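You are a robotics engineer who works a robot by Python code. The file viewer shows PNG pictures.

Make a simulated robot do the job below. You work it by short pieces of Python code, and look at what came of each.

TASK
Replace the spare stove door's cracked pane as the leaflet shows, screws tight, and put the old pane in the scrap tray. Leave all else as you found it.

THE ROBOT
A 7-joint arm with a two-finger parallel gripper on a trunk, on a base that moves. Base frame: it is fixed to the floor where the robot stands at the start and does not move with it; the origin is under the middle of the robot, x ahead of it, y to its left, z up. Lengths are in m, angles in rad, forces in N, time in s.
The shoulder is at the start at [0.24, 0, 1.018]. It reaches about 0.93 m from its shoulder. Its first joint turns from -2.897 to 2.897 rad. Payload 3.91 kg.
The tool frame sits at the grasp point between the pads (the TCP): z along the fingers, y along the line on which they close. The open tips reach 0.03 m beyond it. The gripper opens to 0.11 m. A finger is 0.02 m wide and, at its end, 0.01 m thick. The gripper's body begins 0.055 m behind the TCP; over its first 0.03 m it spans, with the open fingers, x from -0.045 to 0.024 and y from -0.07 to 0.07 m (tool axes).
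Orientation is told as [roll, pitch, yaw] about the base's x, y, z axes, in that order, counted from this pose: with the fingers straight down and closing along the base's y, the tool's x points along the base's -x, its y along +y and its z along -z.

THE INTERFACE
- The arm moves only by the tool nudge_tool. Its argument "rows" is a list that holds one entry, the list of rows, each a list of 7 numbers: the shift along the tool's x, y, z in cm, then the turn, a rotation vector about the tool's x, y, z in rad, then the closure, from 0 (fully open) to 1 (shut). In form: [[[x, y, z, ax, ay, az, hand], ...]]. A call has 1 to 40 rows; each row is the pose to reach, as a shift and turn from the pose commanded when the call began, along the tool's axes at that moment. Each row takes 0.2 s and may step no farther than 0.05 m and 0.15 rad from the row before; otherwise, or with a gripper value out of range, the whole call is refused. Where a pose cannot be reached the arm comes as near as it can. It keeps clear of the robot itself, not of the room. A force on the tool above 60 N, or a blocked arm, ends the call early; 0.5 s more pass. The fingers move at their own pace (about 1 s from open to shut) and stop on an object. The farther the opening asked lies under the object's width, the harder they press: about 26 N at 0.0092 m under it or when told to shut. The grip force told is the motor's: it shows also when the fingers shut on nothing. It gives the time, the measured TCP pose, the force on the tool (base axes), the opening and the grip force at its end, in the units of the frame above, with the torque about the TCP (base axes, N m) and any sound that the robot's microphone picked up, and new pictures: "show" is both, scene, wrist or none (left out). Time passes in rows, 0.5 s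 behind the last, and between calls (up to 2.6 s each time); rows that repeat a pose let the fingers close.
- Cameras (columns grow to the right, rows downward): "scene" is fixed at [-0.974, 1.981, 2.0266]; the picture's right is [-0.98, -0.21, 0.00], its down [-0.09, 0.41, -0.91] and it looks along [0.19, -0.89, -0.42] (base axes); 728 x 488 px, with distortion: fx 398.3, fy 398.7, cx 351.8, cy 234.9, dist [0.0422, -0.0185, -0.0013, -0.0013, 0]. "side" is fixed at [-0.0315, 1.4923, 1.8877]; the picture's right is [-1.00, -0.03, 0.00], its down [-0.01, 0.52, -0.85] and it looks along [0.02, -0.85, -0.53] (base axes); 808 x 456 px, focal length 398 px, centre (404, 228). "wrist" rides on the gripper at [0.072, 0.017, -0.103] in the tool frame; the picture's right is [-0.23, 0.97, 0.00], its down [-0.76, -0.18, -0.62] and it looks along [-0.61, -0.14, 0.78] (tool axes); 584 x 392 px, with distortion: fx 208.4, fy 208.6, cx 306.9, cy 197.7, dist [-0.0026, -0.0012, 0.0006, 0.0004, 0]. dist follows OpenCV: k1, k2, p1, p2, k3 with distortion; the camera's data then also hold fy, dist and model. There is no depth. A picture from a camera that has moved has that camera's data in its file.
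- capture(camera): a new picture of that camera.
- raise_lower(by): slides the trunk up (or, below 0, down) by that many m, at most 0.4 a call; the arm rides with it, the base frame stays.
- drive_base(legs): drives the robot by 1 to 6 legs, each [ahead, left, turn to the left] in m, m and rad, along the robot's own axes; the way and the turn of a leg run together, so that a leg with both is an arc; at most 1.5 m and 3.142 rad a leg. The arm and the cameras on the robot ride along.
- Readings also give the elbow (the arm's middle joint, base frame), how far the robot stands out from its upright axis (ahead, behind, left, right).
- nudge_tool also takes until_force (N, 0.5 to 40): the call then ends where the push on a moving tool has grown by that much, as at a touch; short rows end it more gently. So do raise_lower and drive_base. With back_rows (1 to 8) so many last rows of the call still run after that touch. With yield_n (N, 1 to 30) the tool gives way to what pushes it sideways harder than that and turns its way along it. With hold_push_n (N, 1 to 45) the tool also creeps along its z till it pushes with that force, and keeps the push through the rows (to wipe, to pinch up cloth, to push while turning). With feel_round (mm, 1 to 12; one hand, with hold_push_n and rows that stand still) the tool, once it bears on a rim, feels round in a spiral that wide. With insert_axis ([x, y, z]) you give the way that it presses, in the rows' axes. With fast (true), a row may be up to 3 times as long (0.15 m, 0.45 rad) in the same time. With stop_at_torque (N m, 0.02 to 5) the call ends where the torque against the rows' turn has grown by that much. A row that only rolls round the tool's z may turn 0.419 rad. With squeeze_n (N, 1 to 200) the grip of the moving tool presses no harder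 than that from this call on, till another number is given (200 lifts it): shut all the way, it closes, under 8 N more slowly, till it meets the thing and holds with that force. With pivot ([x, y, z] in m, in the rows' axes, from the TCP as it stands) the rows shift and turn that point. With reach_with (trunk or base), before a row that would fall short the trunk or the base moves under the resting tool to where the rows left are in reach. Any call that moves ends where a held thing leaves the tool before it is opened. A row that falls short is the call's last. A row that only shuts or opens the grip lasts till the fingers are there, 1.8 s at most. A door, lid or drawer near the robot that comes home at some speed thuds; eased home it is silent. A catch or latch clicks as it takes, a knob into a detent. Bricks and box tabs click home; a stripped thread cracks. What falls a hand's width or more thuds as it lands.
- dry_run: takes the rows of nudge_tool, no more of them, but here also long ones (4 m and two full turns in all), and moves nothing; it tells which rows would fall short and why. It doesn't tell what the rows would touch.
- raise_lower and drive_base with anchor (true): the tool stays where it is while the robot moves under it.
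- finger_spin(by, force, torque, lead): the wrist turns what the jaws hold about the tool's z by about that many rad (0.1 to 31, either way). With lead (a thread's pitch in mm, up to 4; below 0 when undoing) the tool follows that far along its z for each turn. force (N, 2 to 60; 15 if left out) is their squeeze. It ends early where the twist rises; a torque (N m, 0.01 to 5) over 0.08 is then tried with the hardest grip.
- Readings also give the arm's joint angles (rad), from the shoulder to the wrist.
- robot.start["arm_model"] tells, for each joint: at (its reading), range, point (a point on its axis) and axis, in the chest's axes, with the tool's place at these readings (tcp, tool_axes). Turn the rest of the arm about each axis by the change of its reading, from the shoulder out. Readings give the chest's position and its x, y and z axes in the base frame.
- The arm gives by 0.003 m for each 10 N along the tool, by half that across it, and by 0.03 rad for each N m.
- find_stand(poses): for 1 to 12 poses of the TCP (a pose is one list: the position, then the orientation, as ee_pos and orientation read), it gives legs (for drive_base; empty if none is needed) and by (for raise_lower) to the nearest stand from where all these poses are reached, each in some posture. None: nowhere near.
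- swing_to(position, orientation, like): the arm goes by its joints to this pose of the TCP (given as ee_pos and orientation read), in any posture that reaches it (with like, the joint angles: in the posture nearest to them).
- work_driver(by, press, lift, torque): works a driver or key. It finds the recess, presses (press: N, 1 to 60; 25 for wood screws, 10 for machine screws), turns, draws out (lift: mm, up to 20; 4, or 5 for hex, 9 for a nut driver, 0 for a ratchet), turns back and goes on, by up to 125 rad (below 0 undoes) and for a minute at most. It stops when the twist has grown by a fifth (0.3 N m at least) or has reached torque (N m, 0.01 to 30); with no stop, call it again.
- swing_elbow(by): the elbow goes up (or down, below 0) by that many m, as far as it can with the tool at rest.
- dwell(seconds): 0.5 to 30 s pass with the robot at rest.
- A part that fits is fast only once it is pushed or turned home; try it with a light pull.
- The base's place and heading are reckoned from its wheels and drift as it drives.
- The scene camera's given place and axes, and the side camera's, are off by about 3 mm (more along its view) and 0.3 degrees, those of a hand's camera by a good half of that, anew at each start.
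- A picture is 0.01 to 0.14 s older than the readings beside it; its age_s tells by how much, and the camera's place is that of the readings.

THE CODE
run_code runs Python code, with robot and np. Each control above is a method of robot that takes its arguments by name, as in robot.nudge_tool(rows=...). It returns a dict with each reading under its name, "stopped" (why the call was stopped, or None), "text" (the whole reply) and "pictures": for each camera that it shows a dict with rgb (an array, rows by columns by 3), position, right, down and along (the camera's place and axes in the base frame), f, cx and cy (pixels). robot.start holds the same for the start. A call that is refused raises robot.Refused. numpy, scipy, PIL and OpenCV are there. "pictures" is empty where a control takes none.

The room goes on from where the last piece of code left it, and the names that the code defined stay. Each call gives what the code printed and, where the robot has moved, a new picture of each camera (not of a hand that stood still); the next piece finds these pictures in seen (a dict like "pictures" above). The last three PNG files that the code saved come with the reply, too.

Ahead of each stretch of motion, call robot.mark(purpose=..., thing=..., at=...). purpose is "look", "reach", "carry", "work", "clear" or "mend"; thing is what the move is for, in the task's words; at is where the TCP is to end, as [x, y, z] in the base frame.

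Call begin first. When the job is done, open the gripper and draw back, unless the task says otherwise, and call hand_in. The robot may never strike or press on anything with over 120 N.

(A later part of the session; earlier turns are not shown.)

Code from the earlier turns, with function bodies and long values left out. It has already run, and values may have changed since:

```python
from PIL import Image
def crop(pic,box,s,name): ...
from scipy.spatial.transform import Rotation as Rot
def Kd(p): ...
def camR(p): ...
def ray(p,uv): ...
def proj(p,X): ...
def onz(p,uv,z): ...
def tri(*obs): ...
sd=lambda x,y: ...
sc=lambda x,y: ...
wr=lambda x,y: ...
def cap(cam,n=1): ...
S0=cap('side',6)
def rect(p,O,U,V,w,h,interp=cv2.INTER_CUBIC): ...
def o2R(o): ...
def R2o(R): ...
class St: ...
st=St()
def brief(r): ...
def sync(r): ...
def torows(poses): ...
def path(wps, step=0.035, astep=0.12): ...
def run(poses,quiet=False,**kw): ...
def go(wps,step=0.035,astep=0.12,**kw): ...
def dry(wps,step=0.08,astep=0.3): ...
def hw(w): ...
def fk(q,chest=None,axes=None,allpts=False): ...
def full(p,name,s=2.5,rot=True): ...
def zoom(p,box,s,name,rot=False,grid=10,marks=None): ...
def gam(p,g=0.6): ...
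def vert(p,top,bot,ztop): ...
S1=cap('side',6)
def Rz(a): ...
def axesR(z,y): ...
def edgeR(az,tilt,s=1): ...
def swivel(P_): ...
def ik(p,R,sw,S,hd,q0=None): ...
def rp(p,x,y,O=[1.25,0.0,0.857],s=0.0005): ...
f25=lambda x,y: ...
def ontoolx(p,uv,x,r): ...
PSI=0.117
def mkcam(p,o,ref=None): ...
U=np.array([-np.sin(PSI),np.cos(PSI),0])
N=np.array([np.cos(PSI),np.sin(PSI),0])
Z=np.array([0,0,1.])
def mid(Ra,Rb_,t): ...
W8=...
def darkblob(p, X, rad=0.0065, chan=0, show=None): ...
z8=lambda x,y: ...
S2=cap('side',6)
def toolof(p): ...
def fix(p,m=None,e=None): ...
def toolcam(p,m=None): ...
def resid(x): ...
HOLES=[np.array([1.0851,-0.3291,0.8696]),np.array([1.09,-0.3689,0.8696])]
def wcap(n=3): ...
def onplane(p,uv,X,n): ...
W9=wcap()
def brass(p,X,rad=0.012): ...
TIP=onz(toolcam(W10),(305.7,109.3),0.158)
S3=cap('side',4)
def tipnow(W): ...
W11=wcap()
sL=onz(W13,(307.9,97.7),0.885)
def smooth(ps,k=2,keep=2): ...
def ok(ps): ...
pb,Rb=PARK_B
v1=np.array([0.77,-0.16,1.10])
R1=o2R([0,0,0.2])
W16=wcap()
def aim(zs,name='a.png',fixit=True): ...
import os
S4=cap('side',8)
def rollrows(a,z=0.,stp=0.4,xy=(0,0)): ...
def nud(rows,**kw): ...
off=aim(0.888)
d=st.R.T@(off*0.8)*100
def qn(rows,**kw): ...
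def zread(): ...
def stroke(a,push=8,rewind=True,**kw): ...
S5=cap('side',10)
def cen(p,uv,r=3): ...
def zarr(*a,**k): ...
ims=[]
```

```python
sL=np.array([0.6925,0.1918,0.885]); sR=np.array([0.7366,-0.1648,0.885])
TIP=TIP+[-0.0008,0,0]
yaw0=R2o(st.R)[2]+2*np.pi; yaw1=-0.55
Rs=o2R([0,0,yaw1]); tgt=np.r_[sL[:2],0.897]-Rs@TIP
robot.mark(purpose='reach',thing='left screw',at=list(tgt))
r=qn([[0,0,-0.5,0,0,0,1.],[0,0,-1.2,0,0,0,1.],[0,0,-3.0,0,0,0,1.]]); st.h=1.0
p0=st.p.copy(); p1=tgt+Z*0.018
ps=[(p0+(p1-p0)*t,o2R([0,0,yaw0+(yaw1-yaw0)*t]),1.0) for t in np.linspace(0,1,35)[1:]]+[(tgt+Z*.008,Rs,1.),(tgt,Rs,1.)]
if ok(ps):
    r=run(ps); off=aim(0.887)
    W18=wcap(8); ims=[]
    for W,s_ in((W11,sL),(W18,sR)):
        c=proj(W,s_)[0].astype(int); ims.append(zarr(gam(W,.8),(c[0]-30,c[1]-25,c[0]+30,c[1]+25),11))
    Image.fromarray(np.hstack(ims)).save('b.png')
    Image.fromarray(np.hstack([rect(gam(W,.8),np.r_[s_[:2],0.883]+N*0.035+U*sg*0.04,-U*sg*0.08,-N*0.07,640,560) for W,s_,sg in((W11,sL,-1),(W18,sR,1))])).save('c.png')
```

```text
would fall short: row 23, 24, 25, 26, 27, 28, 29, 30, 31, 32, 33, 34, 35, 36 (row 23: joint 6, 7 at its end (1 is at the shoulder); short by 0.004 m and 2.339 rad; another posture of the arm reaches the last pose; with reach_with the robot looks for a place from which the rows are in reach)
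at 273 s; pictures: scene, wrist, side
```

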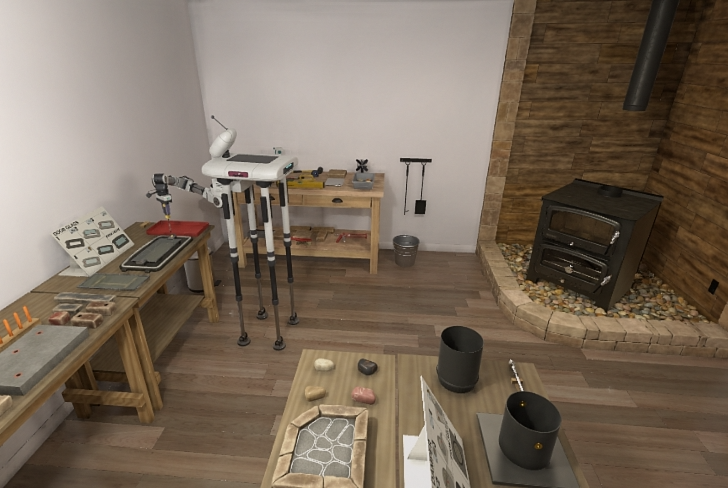

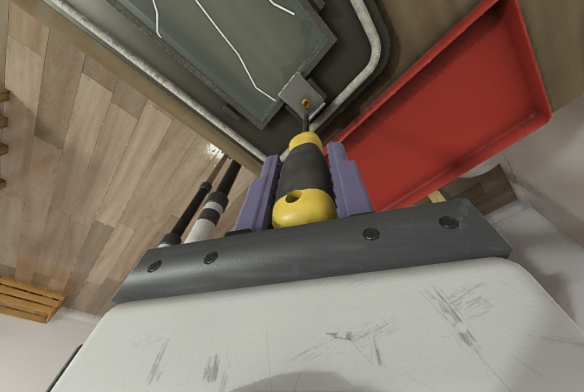

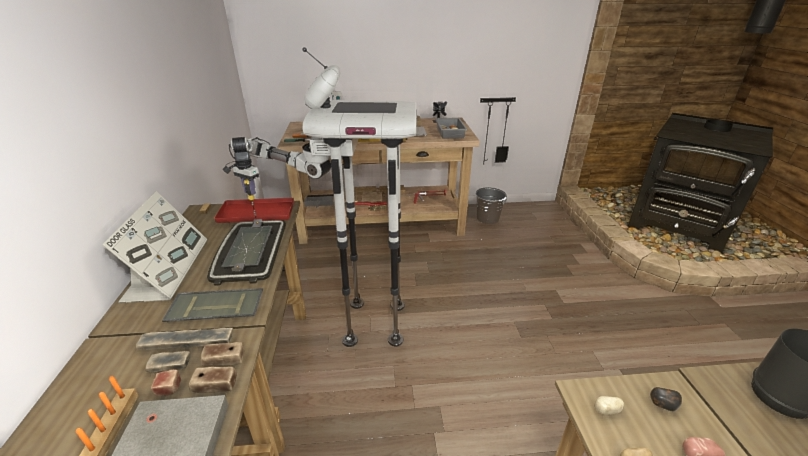

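```python
W17b=wcap(6)
def torows(poses):
    rows=[];prev=np.zeros(3)
    for p,R,h in poses:
        d=st.R.T@(p-st.p)*100; rv=Rot.from_matrix(st.R.T@R).as_rotvec(); a=np.linalg.norm(rv)
        if a>1e-6:
            alt=rv*(a-2*np.pi)/a
            if np.linalg.norm(alt-prev)<np.linalg.norm(rv-prev): rv=alt
        prev=rv
        rows.append([*map(float,d),*map(float,rv),float(np.clip(h,0,1))])
    return rows
if ok(ps):
    r=run(ps); off=aim(0.887)
    W18=wcap(8); ims=[]
    for W,s_ in((W11,sL),(W18,sR)):
        c=proj(W,s_)[0].astype(int); ims.append(zarr(gam(W,.8),(c[0]-30,c[1]-25,c[0]+30,c[1]+25),11))
    os.remove('/tmp/t.png')
    Image.fromarray(np.hstack(ims)).save('b.png')
    Image.fromarray(np.hstack([rect(gam(W,.8),np.r_[s_[:2],0.883]+N*0.035+U*sg*0.04,-U*sg*0.08,-N*0.07,640,560) for W,s_,sg in((W11,sL,-1),(W18,sR,1))])).save('c.png')
```

```text
every row is in reach
time_s: 280.9 | stopped: None | ee_pos: [0.6894, 0.1928, 1.0588] | orientation: [0.002, -0.003, -0.549] | force: [0.4, 0.5, -0.1] | ft_torque: [0.02, 0.01, -0.01] | grip_width: 0.0329 | gripper_force: 26.2 | joint angles: [-0.661, 1.963, -1.714, 1.058, 1.976, -1.646, 2.257] | elbow: [0.7076, -0.1653, 1.2259] | chest position: [0.364, -0.4002, 1.0908]
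   joints allow a turn about the tool's z of : [0.873, -5.236]
head [0.6933 0.193  0.887 ] dia 0.011758727279836989 off [0.0008 0.0006 0.    ] tip [0.6925 0.1924 0.8961]
at 281 s; pictures: scene, wrist, side, a.png, b.png, c.png
```

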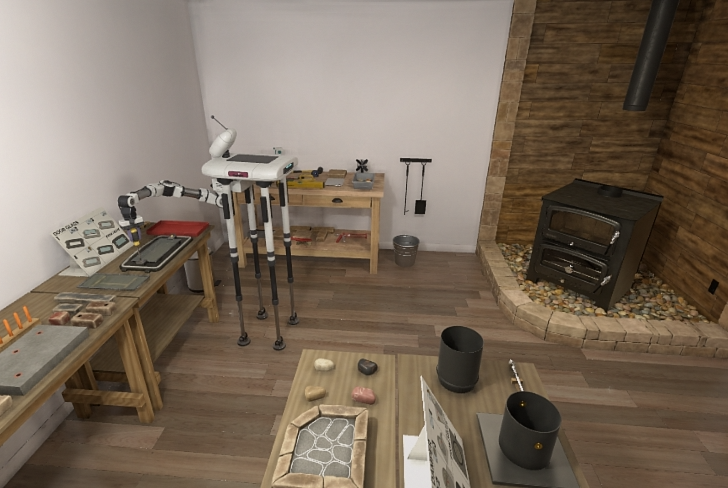

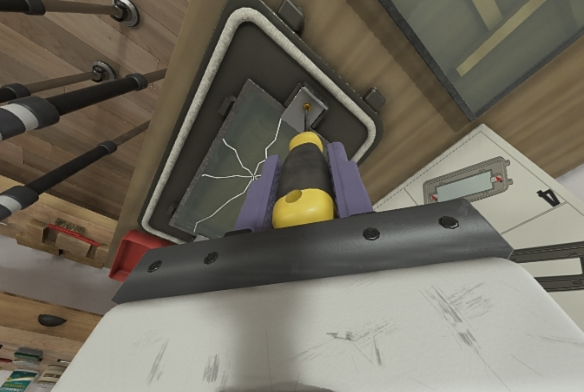

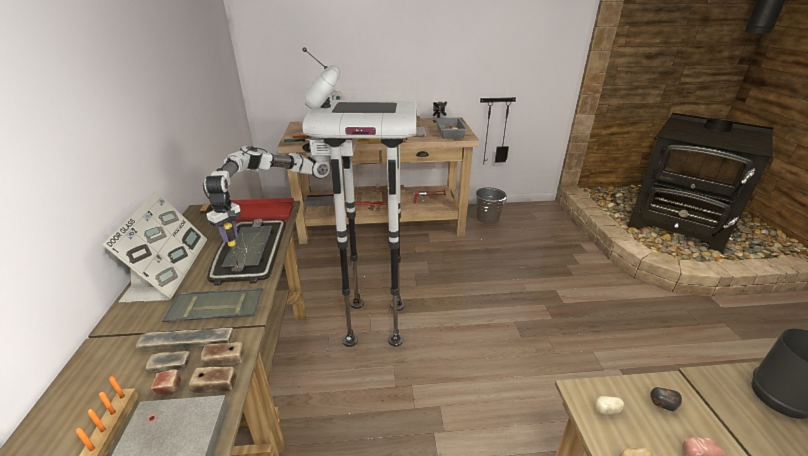

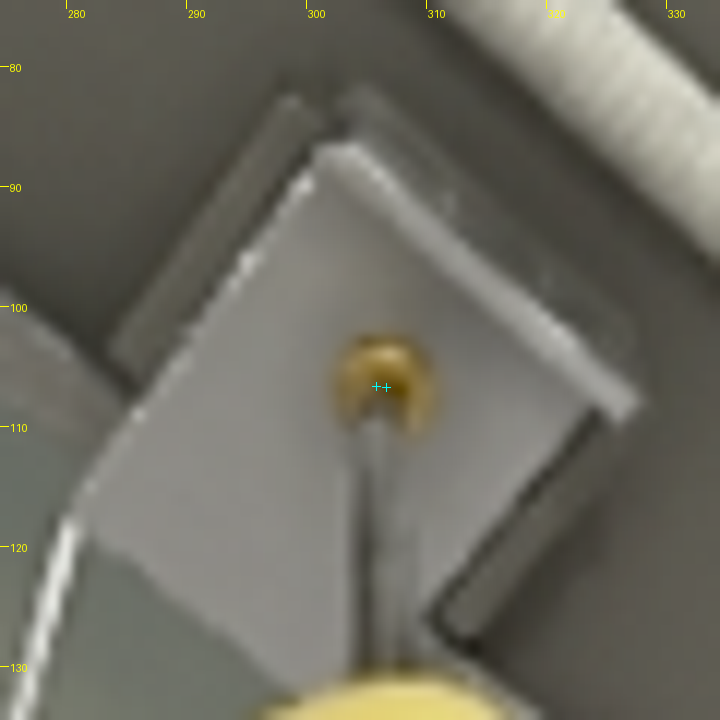

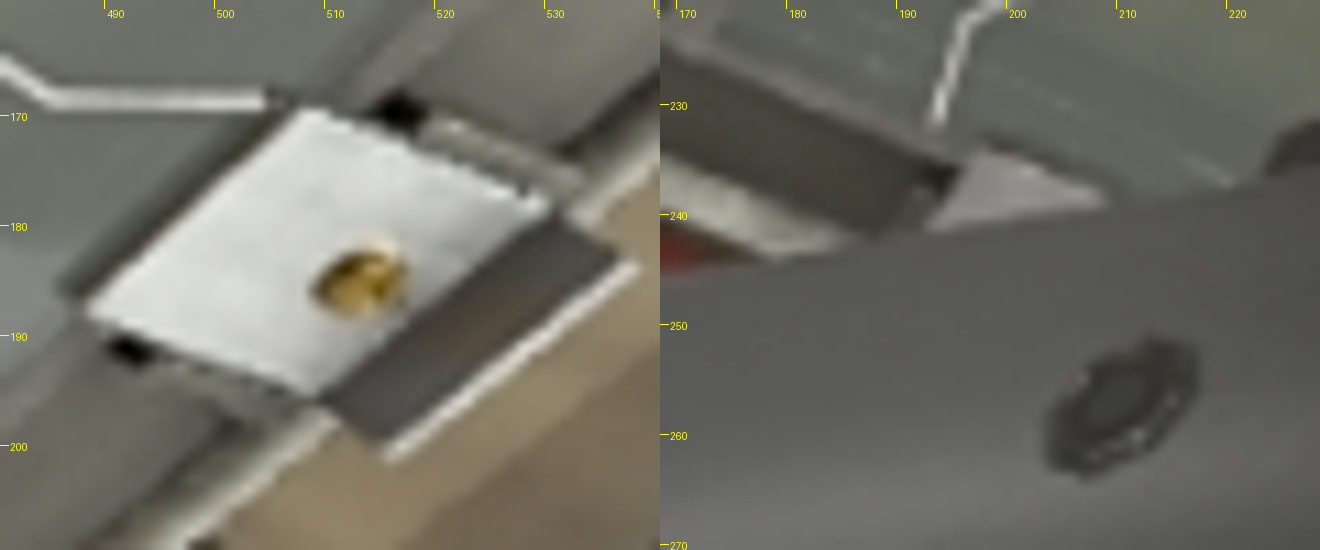

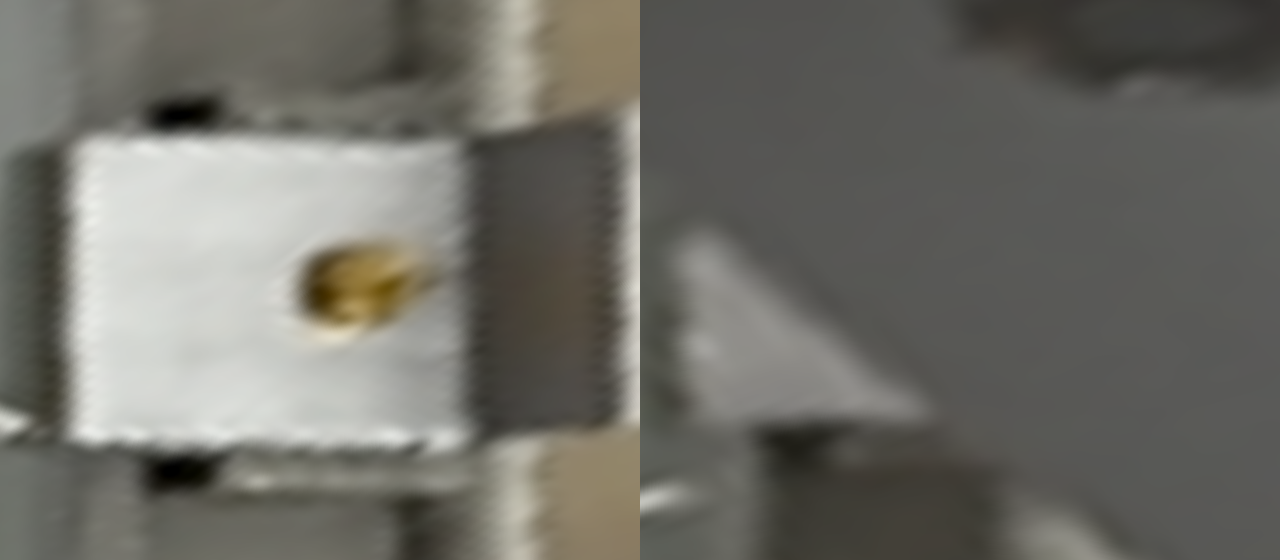

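```python
robot.mark(purpose='work',thing='left screw',at=list(st.p-Z*0.008))
d=st.R.T@(off*0.7)*100
r=nud([[d[0],d[1],0.3,0,0,0,1.],[d[0],d[1],0.6,0,0,0,1.]]+[[d[0],d[1],0.6,0,0,0,1.]]*4,hold_push_n=8); print(zread())
r=stroke(-4.4,rewind=False)
o_=aim(0.888)
def zarr(*a,**k):
    zoom(*a,'/tmp/t.bmp',**k); return np.array(Image.open('/tmp/t.bmp'))
W19=wcap(8); ims=[]
for W,s_ in((W11,sL),(W19,sR)):
    c=proj(W,s_)[0].astype(int); ims.append(zarr(gam(W,.8),(c[0]-30,c[1]-25,c[0]+30,c[1]+25),11))
Image.fromarray(np.hstack(ims)).save('b.png')
Image.fromarray(np.hstack([rect(gam(W,.8),np.r_[s_[:2],0.883]+N*0.035+U*sg*0.04,-U*sg*0.08,-N*0.07,640,560) for W,s_,sg in((W11,sL,-1),(W19,sR,1))])).save('c.png')
```

```text
time_s: 282.3 | stopped: None | ee_pos: [0.6896, 0.1936, 1.0516] | orientation: [0.004, -0.012, -0.547] | force: [0.4, -0.8, 7.5] | ft_torque: [-0.14, -0.18, -0.02] | grip_width: 0.0329 | gripper_force: 26.1 | joint angles: [-0.661, 1.951, -1.716, 1.066, 1.962, -1.639, 2.262] | elbow: [0.7031, -0.1634, 1.2197] | chest position: [0.3636, -0.4006, 1.0909]
   mean force : [1.08, -0.8, 9.01]
   joints allow a turn about the tool's z of : [0.873, -5.236]
[1.0516 1.051  1.0527]
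z [1.0508 1.0505 1.0526] 1.0513 F [0.5, -1.8, 7.1] T [-0.21, 0.07, -0.01] tip [0.6933 0.1913] q7 -2.107
head [0.6939 0.1918 0.888 ] dia 0.011741920126426275 off [0.0006 0.0004 0.    ] tip [0.6933 0.1913 0.8876]
at 286 s; pictures: scene, wrist, side, a.png, b.png, c.png
```

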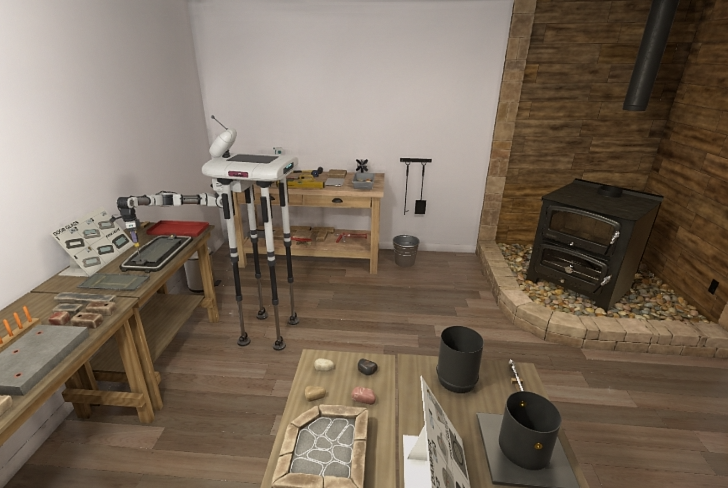

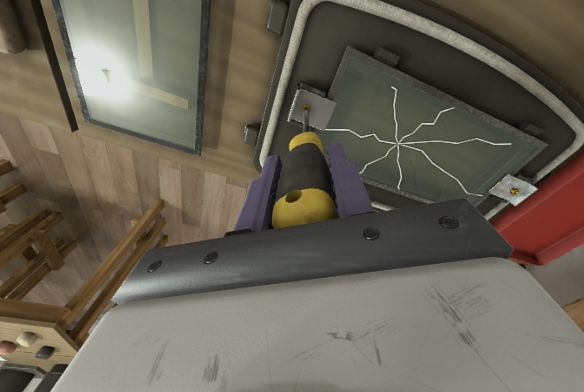

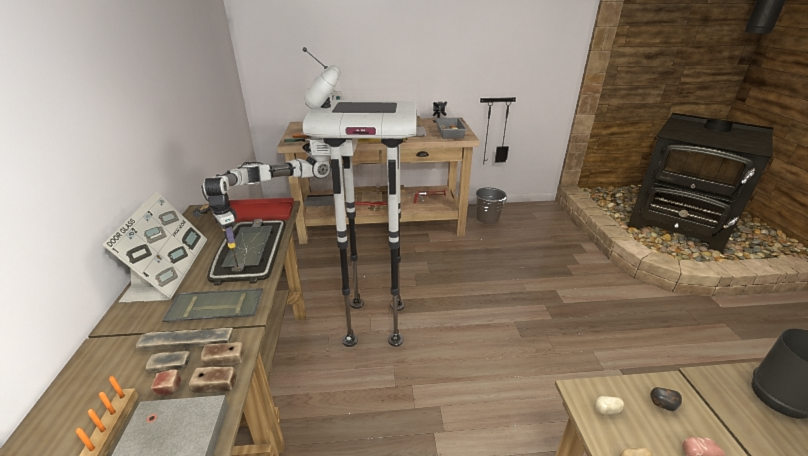

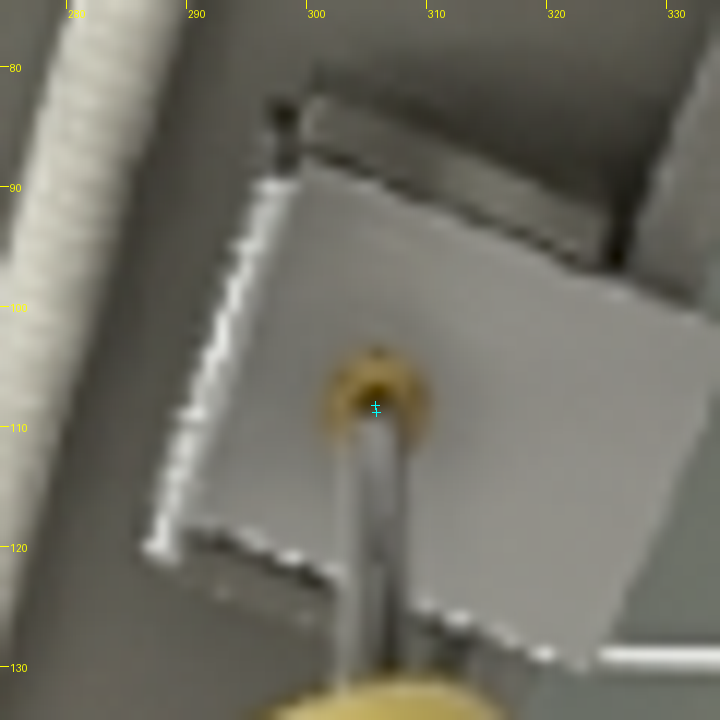

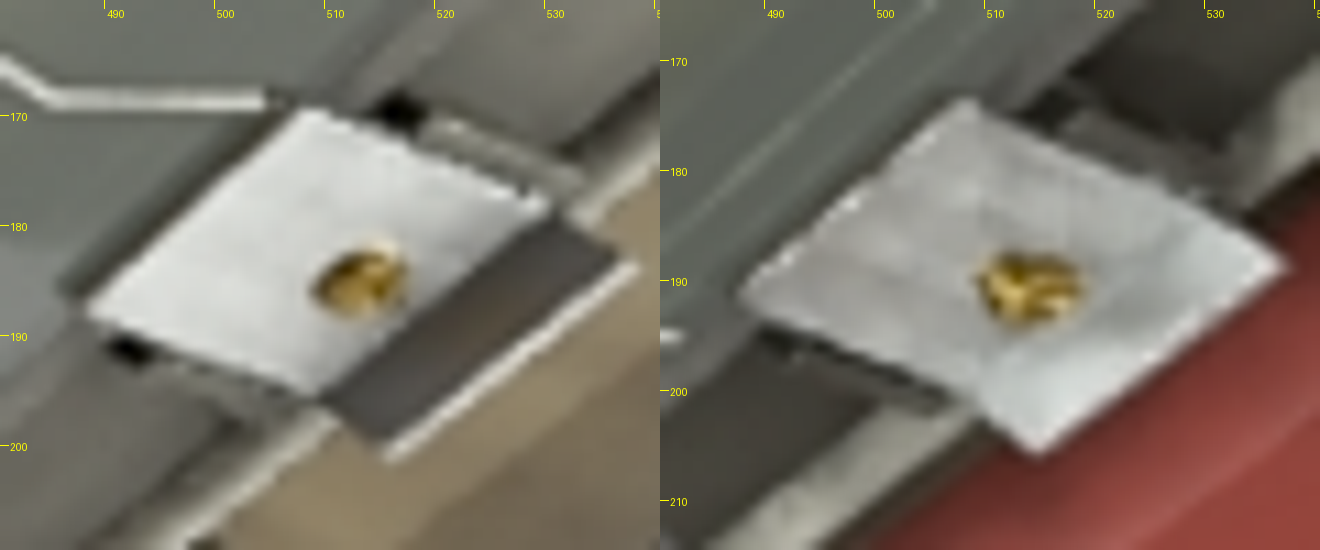

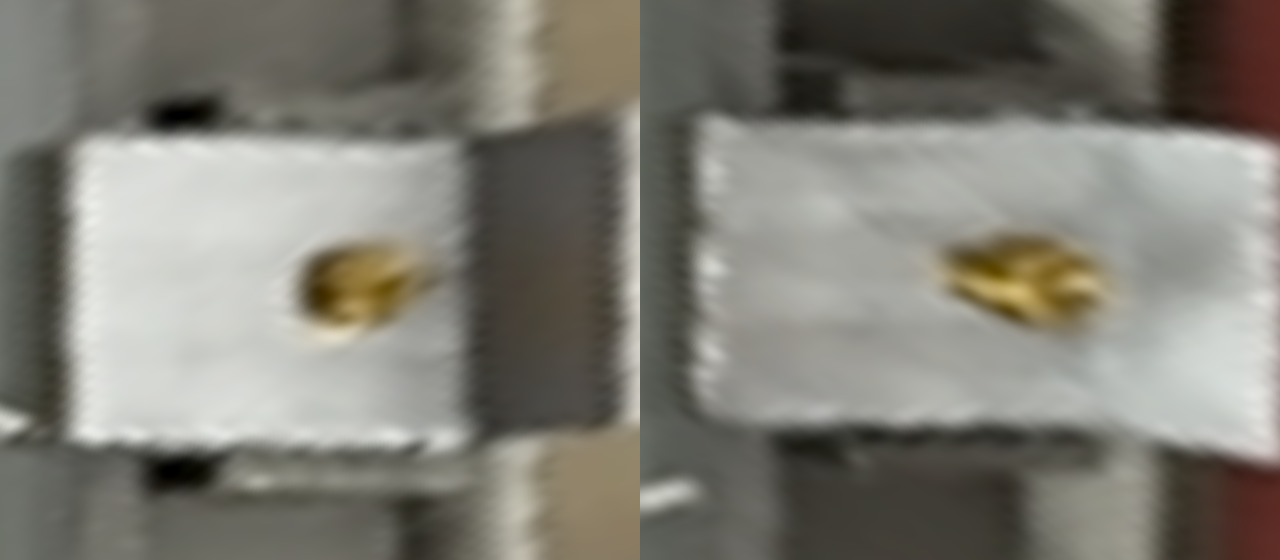

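```python
for i in range(3):
    r=stroke(-4.712)
    if r['stopped']: break
o_=aim(0.889)
```

```text
z [1.052  1.0515 1.0535] 1.0523 F [-0.3, -0.6, 7.7] T [-0.26, -0.03, 0.01] tip [0.694  0.1916] q7 -2.107
z [1.0514 1.0523 1.0535] 1.0524 F [0.6, -0.6, 8.4] T [-0.07, -0.05, -0.02] tip [0.6938 0.1922] q7 -2.1
z [1.0528 1.053  1.0533] 1.053 F [0.4, 0.4, 7.1] T [0.03, -0.11, -0.02] tip [0.6927 0.1927] q7 -2.098
head [0.6927 0.1926 0.889 ] dia 0.011979773716231134 off [ 0.0001 -0.0002  0.    ] tip [0.6927 0.1927 0.89  ]
at 310 s; pictures: scene, wrist, side, a.png
```

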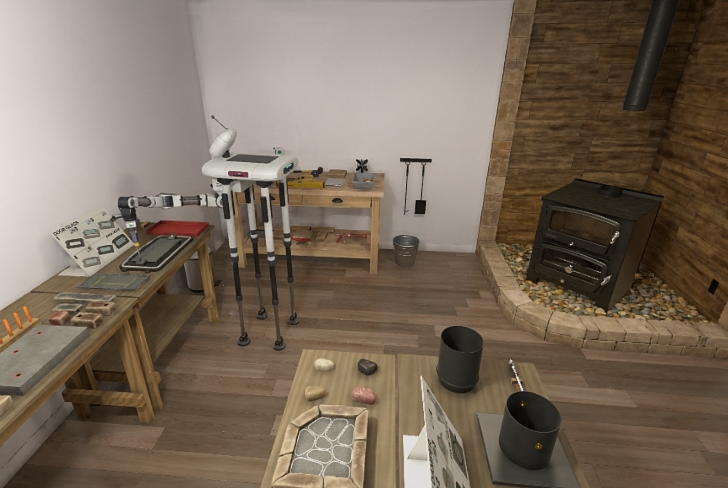

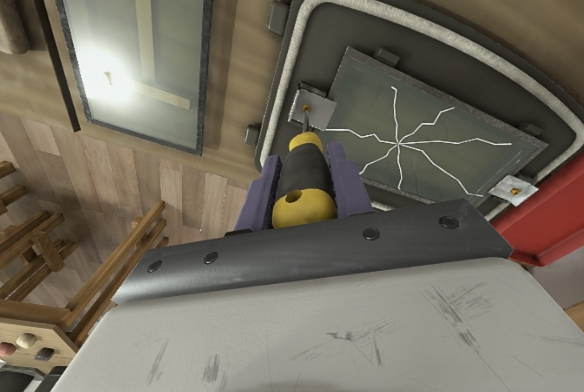

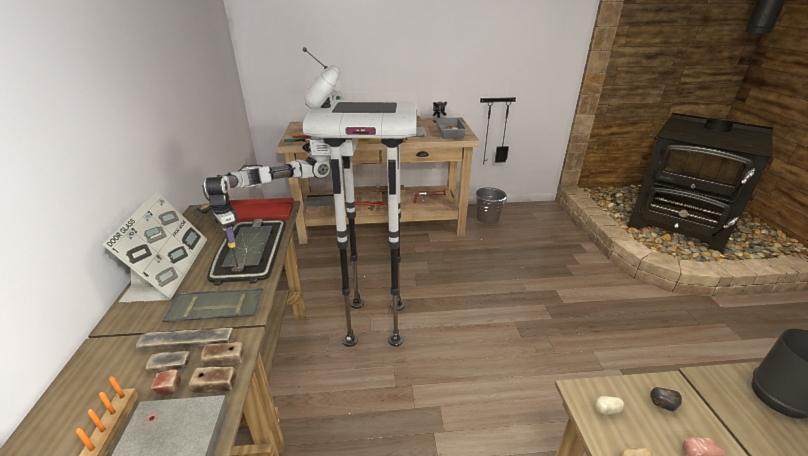

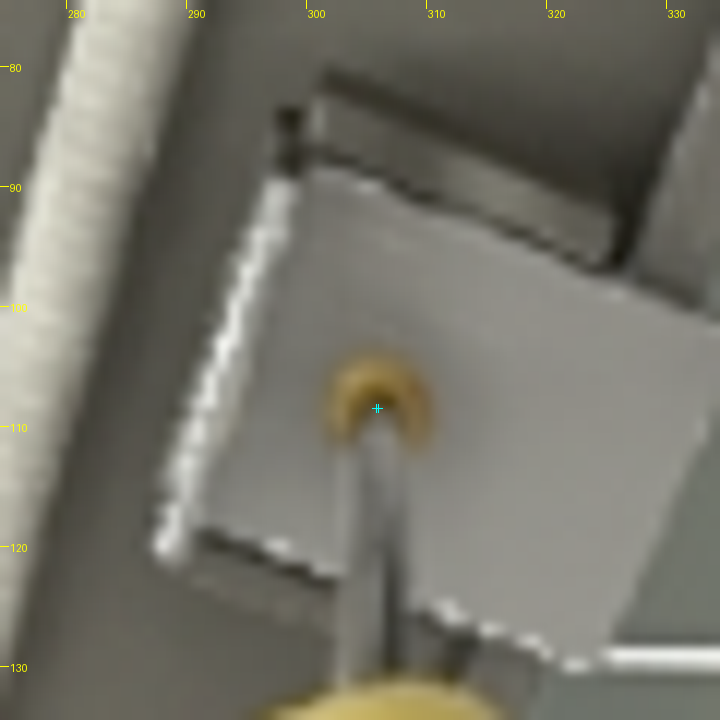

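```python
r=stroke(-4.712)
W20=wcap(4)
Image.fromarray(np.hstack([zarr(gam(W,.7),(270,80,345,235),6) for W in (W11,W19,W20)])).save('a.png')
```

```text
z [1.0525 1.053  1.0536] 1.053 F [-0.1, 0.0, 5.9] T [-0.03, -0.09, 0.03] tip [0.6925 0.1926] q7 -2.096
at 317 s; pictures: scene, wrist, side, a.png
```

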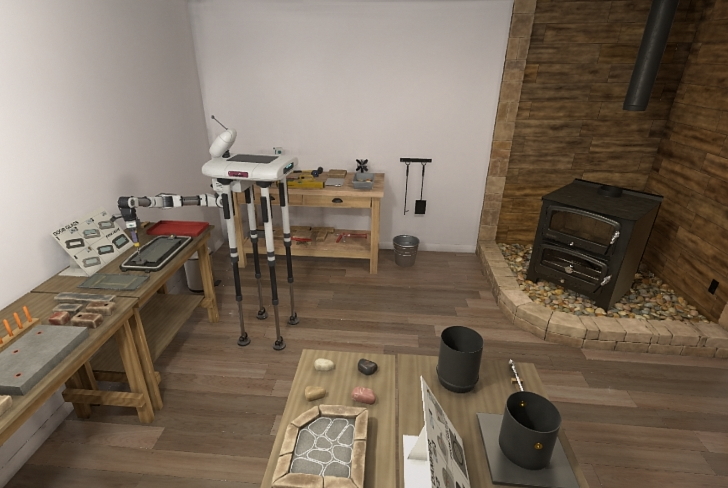

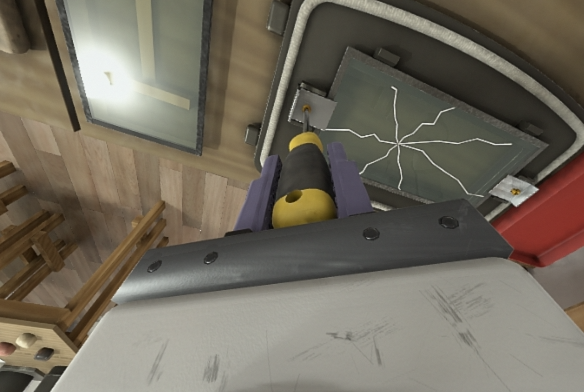

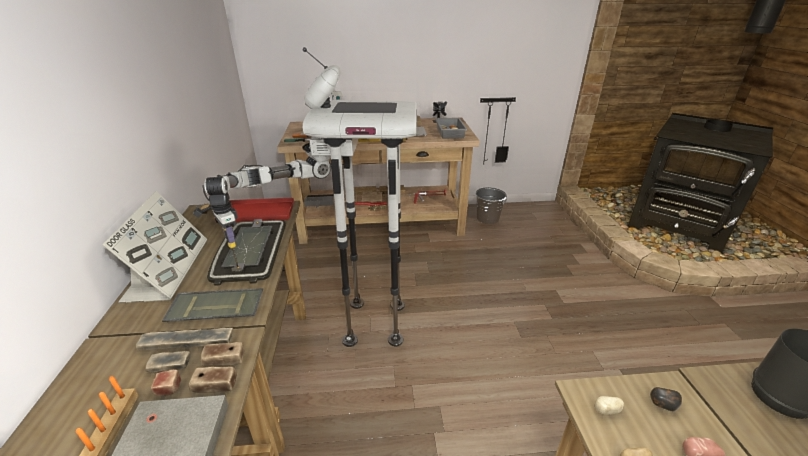

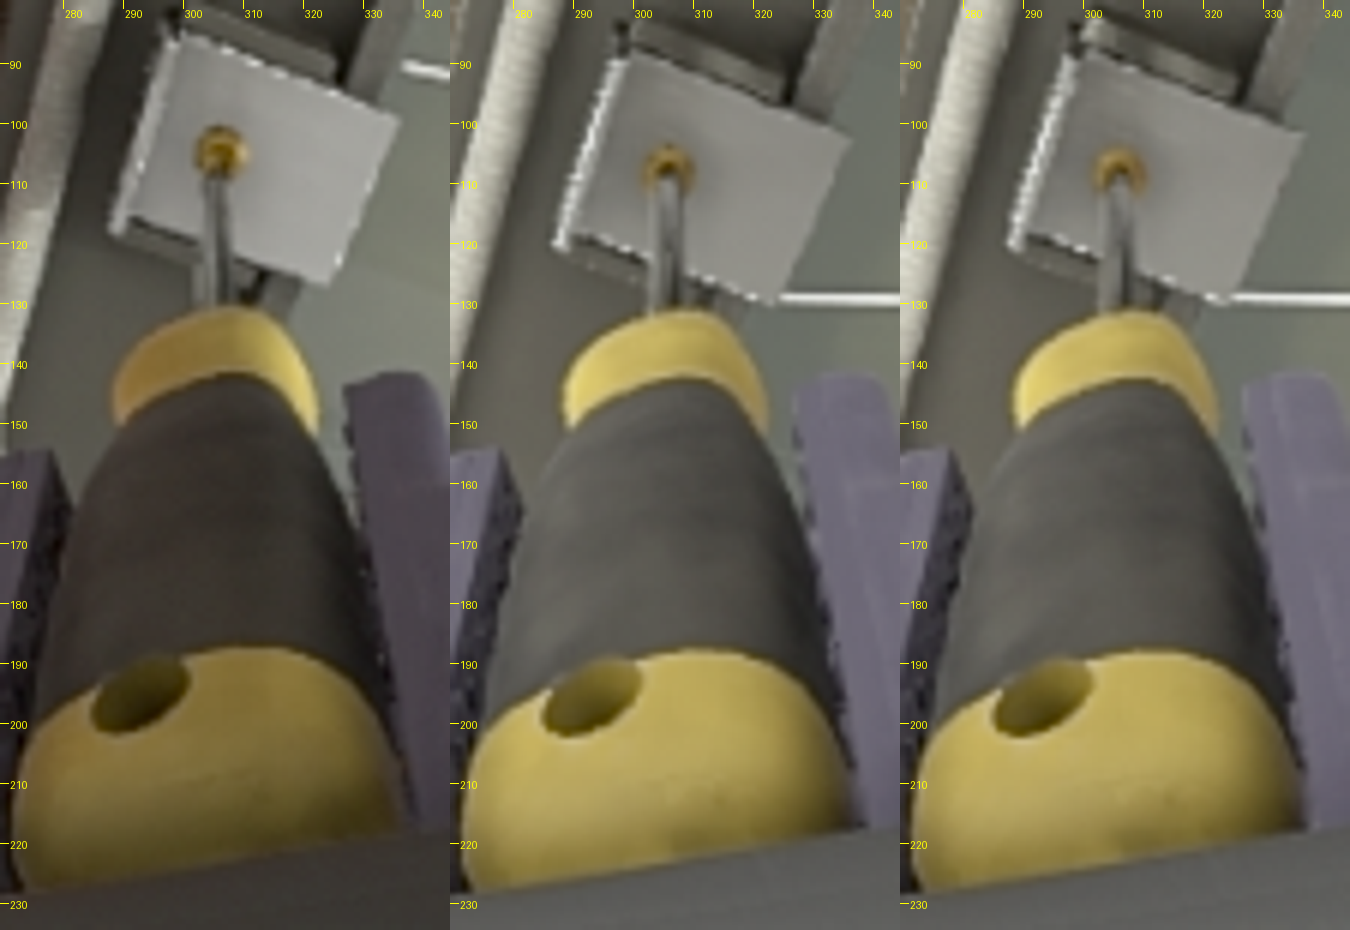

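```python
robot.mark(purpose='carry',thing='screwdriver',at=list(pb))
r=qn([[0,0,-0.5,0,0,0,1.],[0,0,-1.3,0,0,0,1.],[0,0,-3.2,0,0,0,1.]]); st.h=1.0
W=wcap(1); st.p=(st.p+W['t'])/2; st.R=mid(st.R,W['R'],.5)
def yawpath(p1,y0,y1,h1=None,step=0.03,astep=0.14,arc=0.):
    p0=st.p.copy(); p1=np.array(p1,float); h1=st.h if h1 is None else h1
    n=int(np.ceil(max(np.linalg.norm(p1-p0)/step,abs(y1-y0)/astep)))
    return [(p0+(p1-p0)*t+Z*arc*np.sin(np.pi*t),o2R([0,0,y0+(y1-y0)*t]),st.h+(h1-st.h)*t) for t in np.linspace(0,1,n+1)[1:]]
def then(ps,wps,step=0.03,astep=0.12):
    s=(st.p,st.R,st.h); st.p,st.R,st.h=ps[-1]
    out=ps+path(wps,step,astep); st.p,st.R,st.h=s; return out
ps=yawpath(v1,R2o(st.R)[2]+2*np.pi,0.2)
ps=smooth(then(ps,[((v1+pb+Z*.04)/2+Z*0.04,mid(R1,Rb,.5),None),(pb+Z*0.035,Rb,None)],0.03,0.11))
T=np.array([p+R@TIP for p,R,h in ps]); print(len(ps),T[:-3,2].min())
if ok(ps) and T[:-3,2].min()>0.895:
    r=run(ps); W=wcap(2); print(W['t']-st.p,Rot.from_matrix(W['R']@Rb.T).as_rotvec())
```

```text
47 0.9025213608203114
every row is in reach
time_s: 328.8 | stopped: None | ee_pos: [1.0401, -0.4093, 0.9023] | orientation: [-0.114, 1.51, -1.57] | force: [0.7, -0.6, -0.1] | ft_torque: [-0.03, -0.02, 0.0] | grip_width: 0.0329 | gripper_force: 26.0 | joint angles: [0.848, 1.072, -1.222, 1.04, 2.48, -1.587, 1.593] | elbow: [0.7027, -0.6191, 0.9313] | chest position: [0.3654, -0.4, 1.0912]
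   joints allow a turn about the tool's z of : [1.571, -4.712]
[-0.0015 -0.0002  0.0016] [ 0.0002  0.0061 -0.0014]
at 329 s; pictures: scene, wrist, side
```

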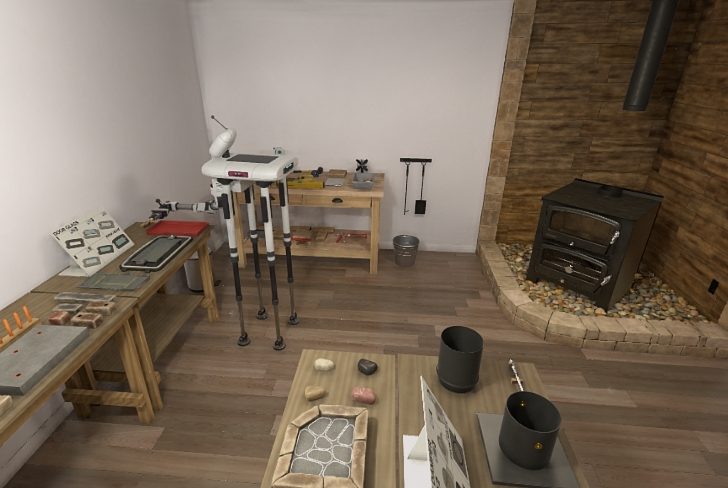

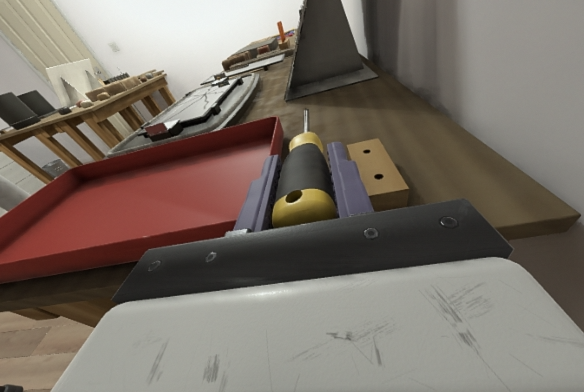

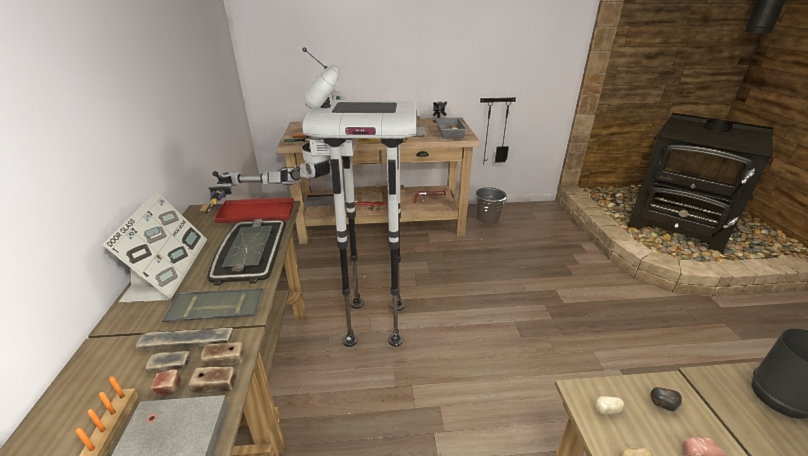

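```python
r=go([(pb+[0.0008,0,0.0003],None,None,0.009)],until_force=3)
robot.mark(purpose='clear',thing='screwdriver',at=list(pb+Z*0.045))
r=go([(None,None,hw(0.042))],quiet=True)
W21=wcap(2)
YF=PSI+np.pi/2; Rf=o2R([0,0,YF])
top=np.r_[sR[:2],0.945]
w=[(st.p+Z*0.045,None,None,0.02),((top+pb)/2+Z*0.06,mid(Rb,Rf,.5),hw(0.033)),(top,Rf,hw(0.024))]
print(Rot.from_matrix(Rb.T@Rf).as_rotvec())
R1b=o2R([0,0,0.6])
w=[(st.p+Z*0.045,None,None,0.02),(top*.7+pb*.3+Z*0.045,R1b,hw(0.024)),(top,Rf,None)]
ps=smooth(path(w,0.03,0.135),1,keep=3)
if ok(ps):
    robot.mark(purpose='reach',thing='right screw',at=[*sR[:2],0.916])
    r=run(ps); W22=wcap(4); print(W22['t'],brass(W22,np.r_[sR[:2],0.8895]))
    zoom(gam(W22,.7),(240,80,370,190),8,'a.png',marks=proj(W22,[np.r_[W22['t'][:2],0.8895],np.r_[W22['t'][:2],0.883]]))
```

```text
time_s: 330.5 | stopped: None | ee_pos: [1.0411, -0.4087, 0.8686] | orientation: [-0.089, 1.507, -1.544] | force: [-0.2, 1.1, -0.6] | ft_torque: [-0.02, 0.01, 0.01] | grip_width: 0.0329 | gripper_force: 25.6 | joint angles: [0.819, 1.04, -1.222, 0.963, 2.452, -1.616, 1.525] | elbow: [0.7049, -0.6091, 0.9204] | chest position: [0.3655, -0.3999, 1.0912]
   joints allow a turn about the tool's z of : [1.571, -4.712]
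[ 2.1515 -0.     -2.2892]
every row is in reach
time_s: 337.7 | stopped: None | ee_pos: [0.7353, -0.1646, 0.9478] | orientation: [0.0, 0.005, 1.682] | force: [-0.2, -0.6, -0.2] | ft_torque: [0.0, 0.0, 0.01] | grip_width: 0.0237 | gripper_force: 0.0 | joint angles: [0.421, 1.573, -1.386, 2.281, 1.693, -1.716, 0.188] | elbow: [0.8067, -0.5155, 1.0967] | chest position: [0.3632, -0.4007, 1.0922]
   joints allow a turn about the tool's z of : [2.793, -3.142]
[ 0.7348 -0.1647  0.9478] (array([ 0.7356, -0.164 ,  0.8895]), np.float64(0.010872549562154466))
at 338 s; pictures: scene, wrist, side, a.png
```

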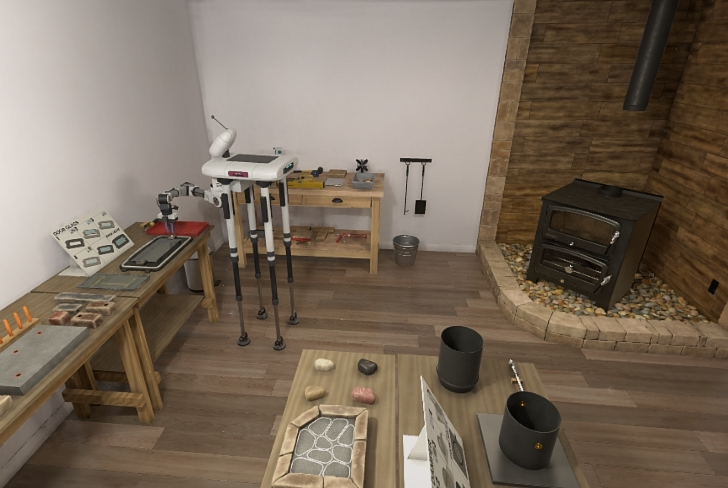

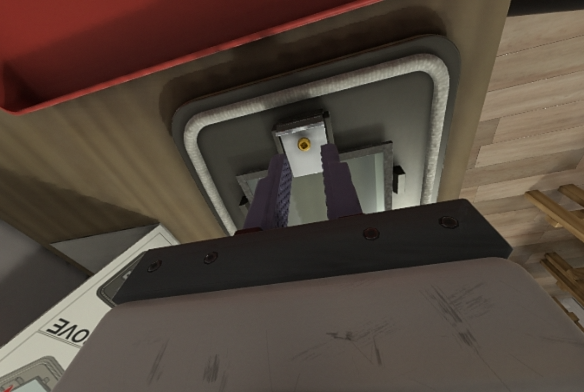

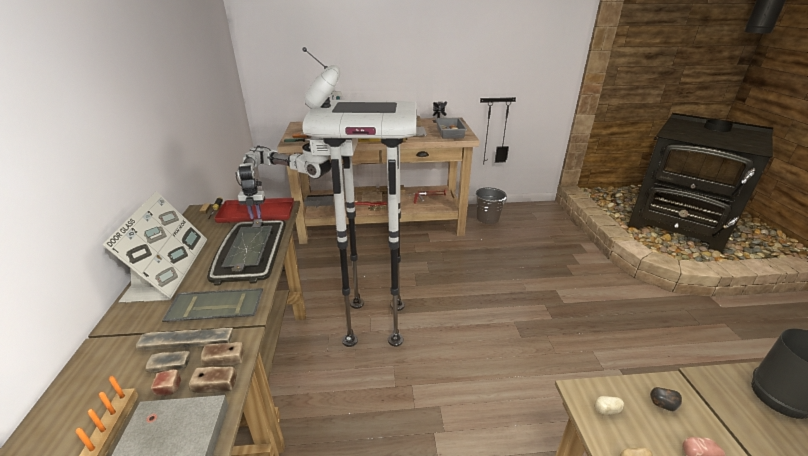

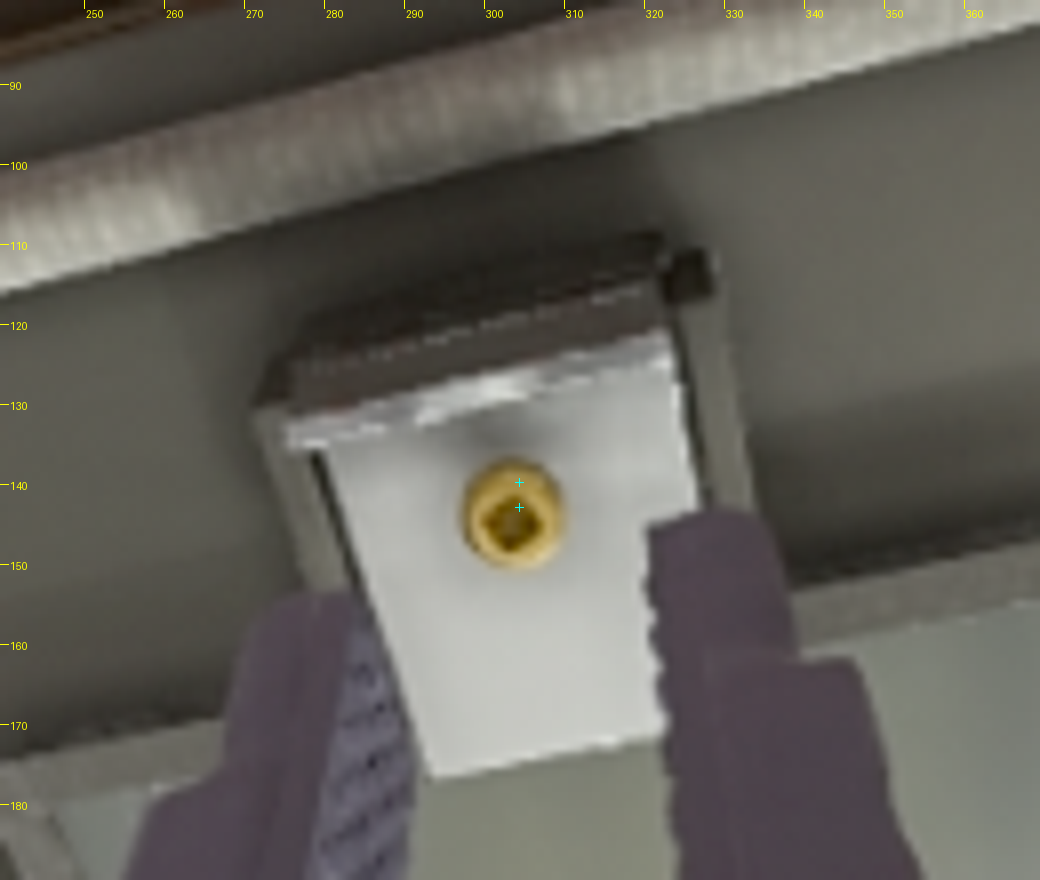

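```python
r=go([(np.r_[st.p[:2]+[0.0003,0.0007],0.9145],None,None,0.011)],until_force=3)
r=go([(None,None,1.0)])
W23=wcap(4); print(W23['t'],brass(W23,np.r_[sR[:2],0.8895]))
GRIP_R=st.p.copy()
robot.mark(purpose='carry',thing='right screw',at=[*HOLES[1][:2],0.903])
r=go([(st.p+Z*0.004,None,None,0.002),(st.p+Z*0.016,None,None,0.004)],until_force=6)
W24=wcap(4)
Image.fromarray(np.hstack([zarr(gam(W,.6),(260,110,350,200),8) for W in (W23,W24)])).save('a.png')
```

```text
time_s: 339.4 | stopped: None | ee_pos: [0.7361, -0.1643, 0.9175] | orientation: [0.003, -0.003, 1.688] | force: [0.3, -0.9, -0.1] | ft_torque: [0.0, 0.01, 0.0] | grip_width: 0.0237 | gripper_force: 0.1 | joint angles: [0.428, 1.527, -1.459, 2.29, 1.614, -1.684, 0.178] | elbow: [0.8076, -0.5164, 1.0799] | chest position: [0.3632, -0.4007, 1.0922]
   joints allow a turn about the tool's z of : [2.793, -3.142]
time_s: 340.1 | stopped: None | ee_pos: [0.7361, -0.1643, 0.9174] | orientation: [0.003, -0.003, 1.688] | force: [0.6, -0.6, -0.5] | ft_torque: [0.03, 0.01, 0.05] | grip_width: 0.0094 | gripper_force: 25.9 | joint angles: [0.428, 1.527, -1.459, 2.29, 1.614, -1.684, 0.178] | elbow: [0.8034, -0.5144, 1.0785] | chest position: [0.3633, -0.4007, 1.0922]
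   mean force : [-0.01, -0.2, -0.05]
   joints allow a turn about the tool's z of : [2.793, -3.142]
[ 0.737  -0.165   0.9163] (array([ 0.7367, -0.1661,  0.8895]), np.float64(0.01103960586581871))
time_s: 341.5 | stopped: None | ee_pos: [0.7365, -0.1636, 0.9344] | orientation: [0.001, -0.003, 1.688] | force: [0.2, -1.1, 0.2] | ft_torque: [-0.03, 0.01, 0.01] | grip_width: 0.0094 | gripper_force: 25.8 | joint angles: [0.424, 1.545, -1.415, 2.285, 1.655, -1.705, 0.18] | elbow: [0.8042, -0.5146, 1.0868] | chest position: [0.3632, -0.4007, 1.0922]
   joints allow a turn about the tool's z of : [2.793, -3.142]
at 342 s; pictures: scene, wrist, side, a.png
```

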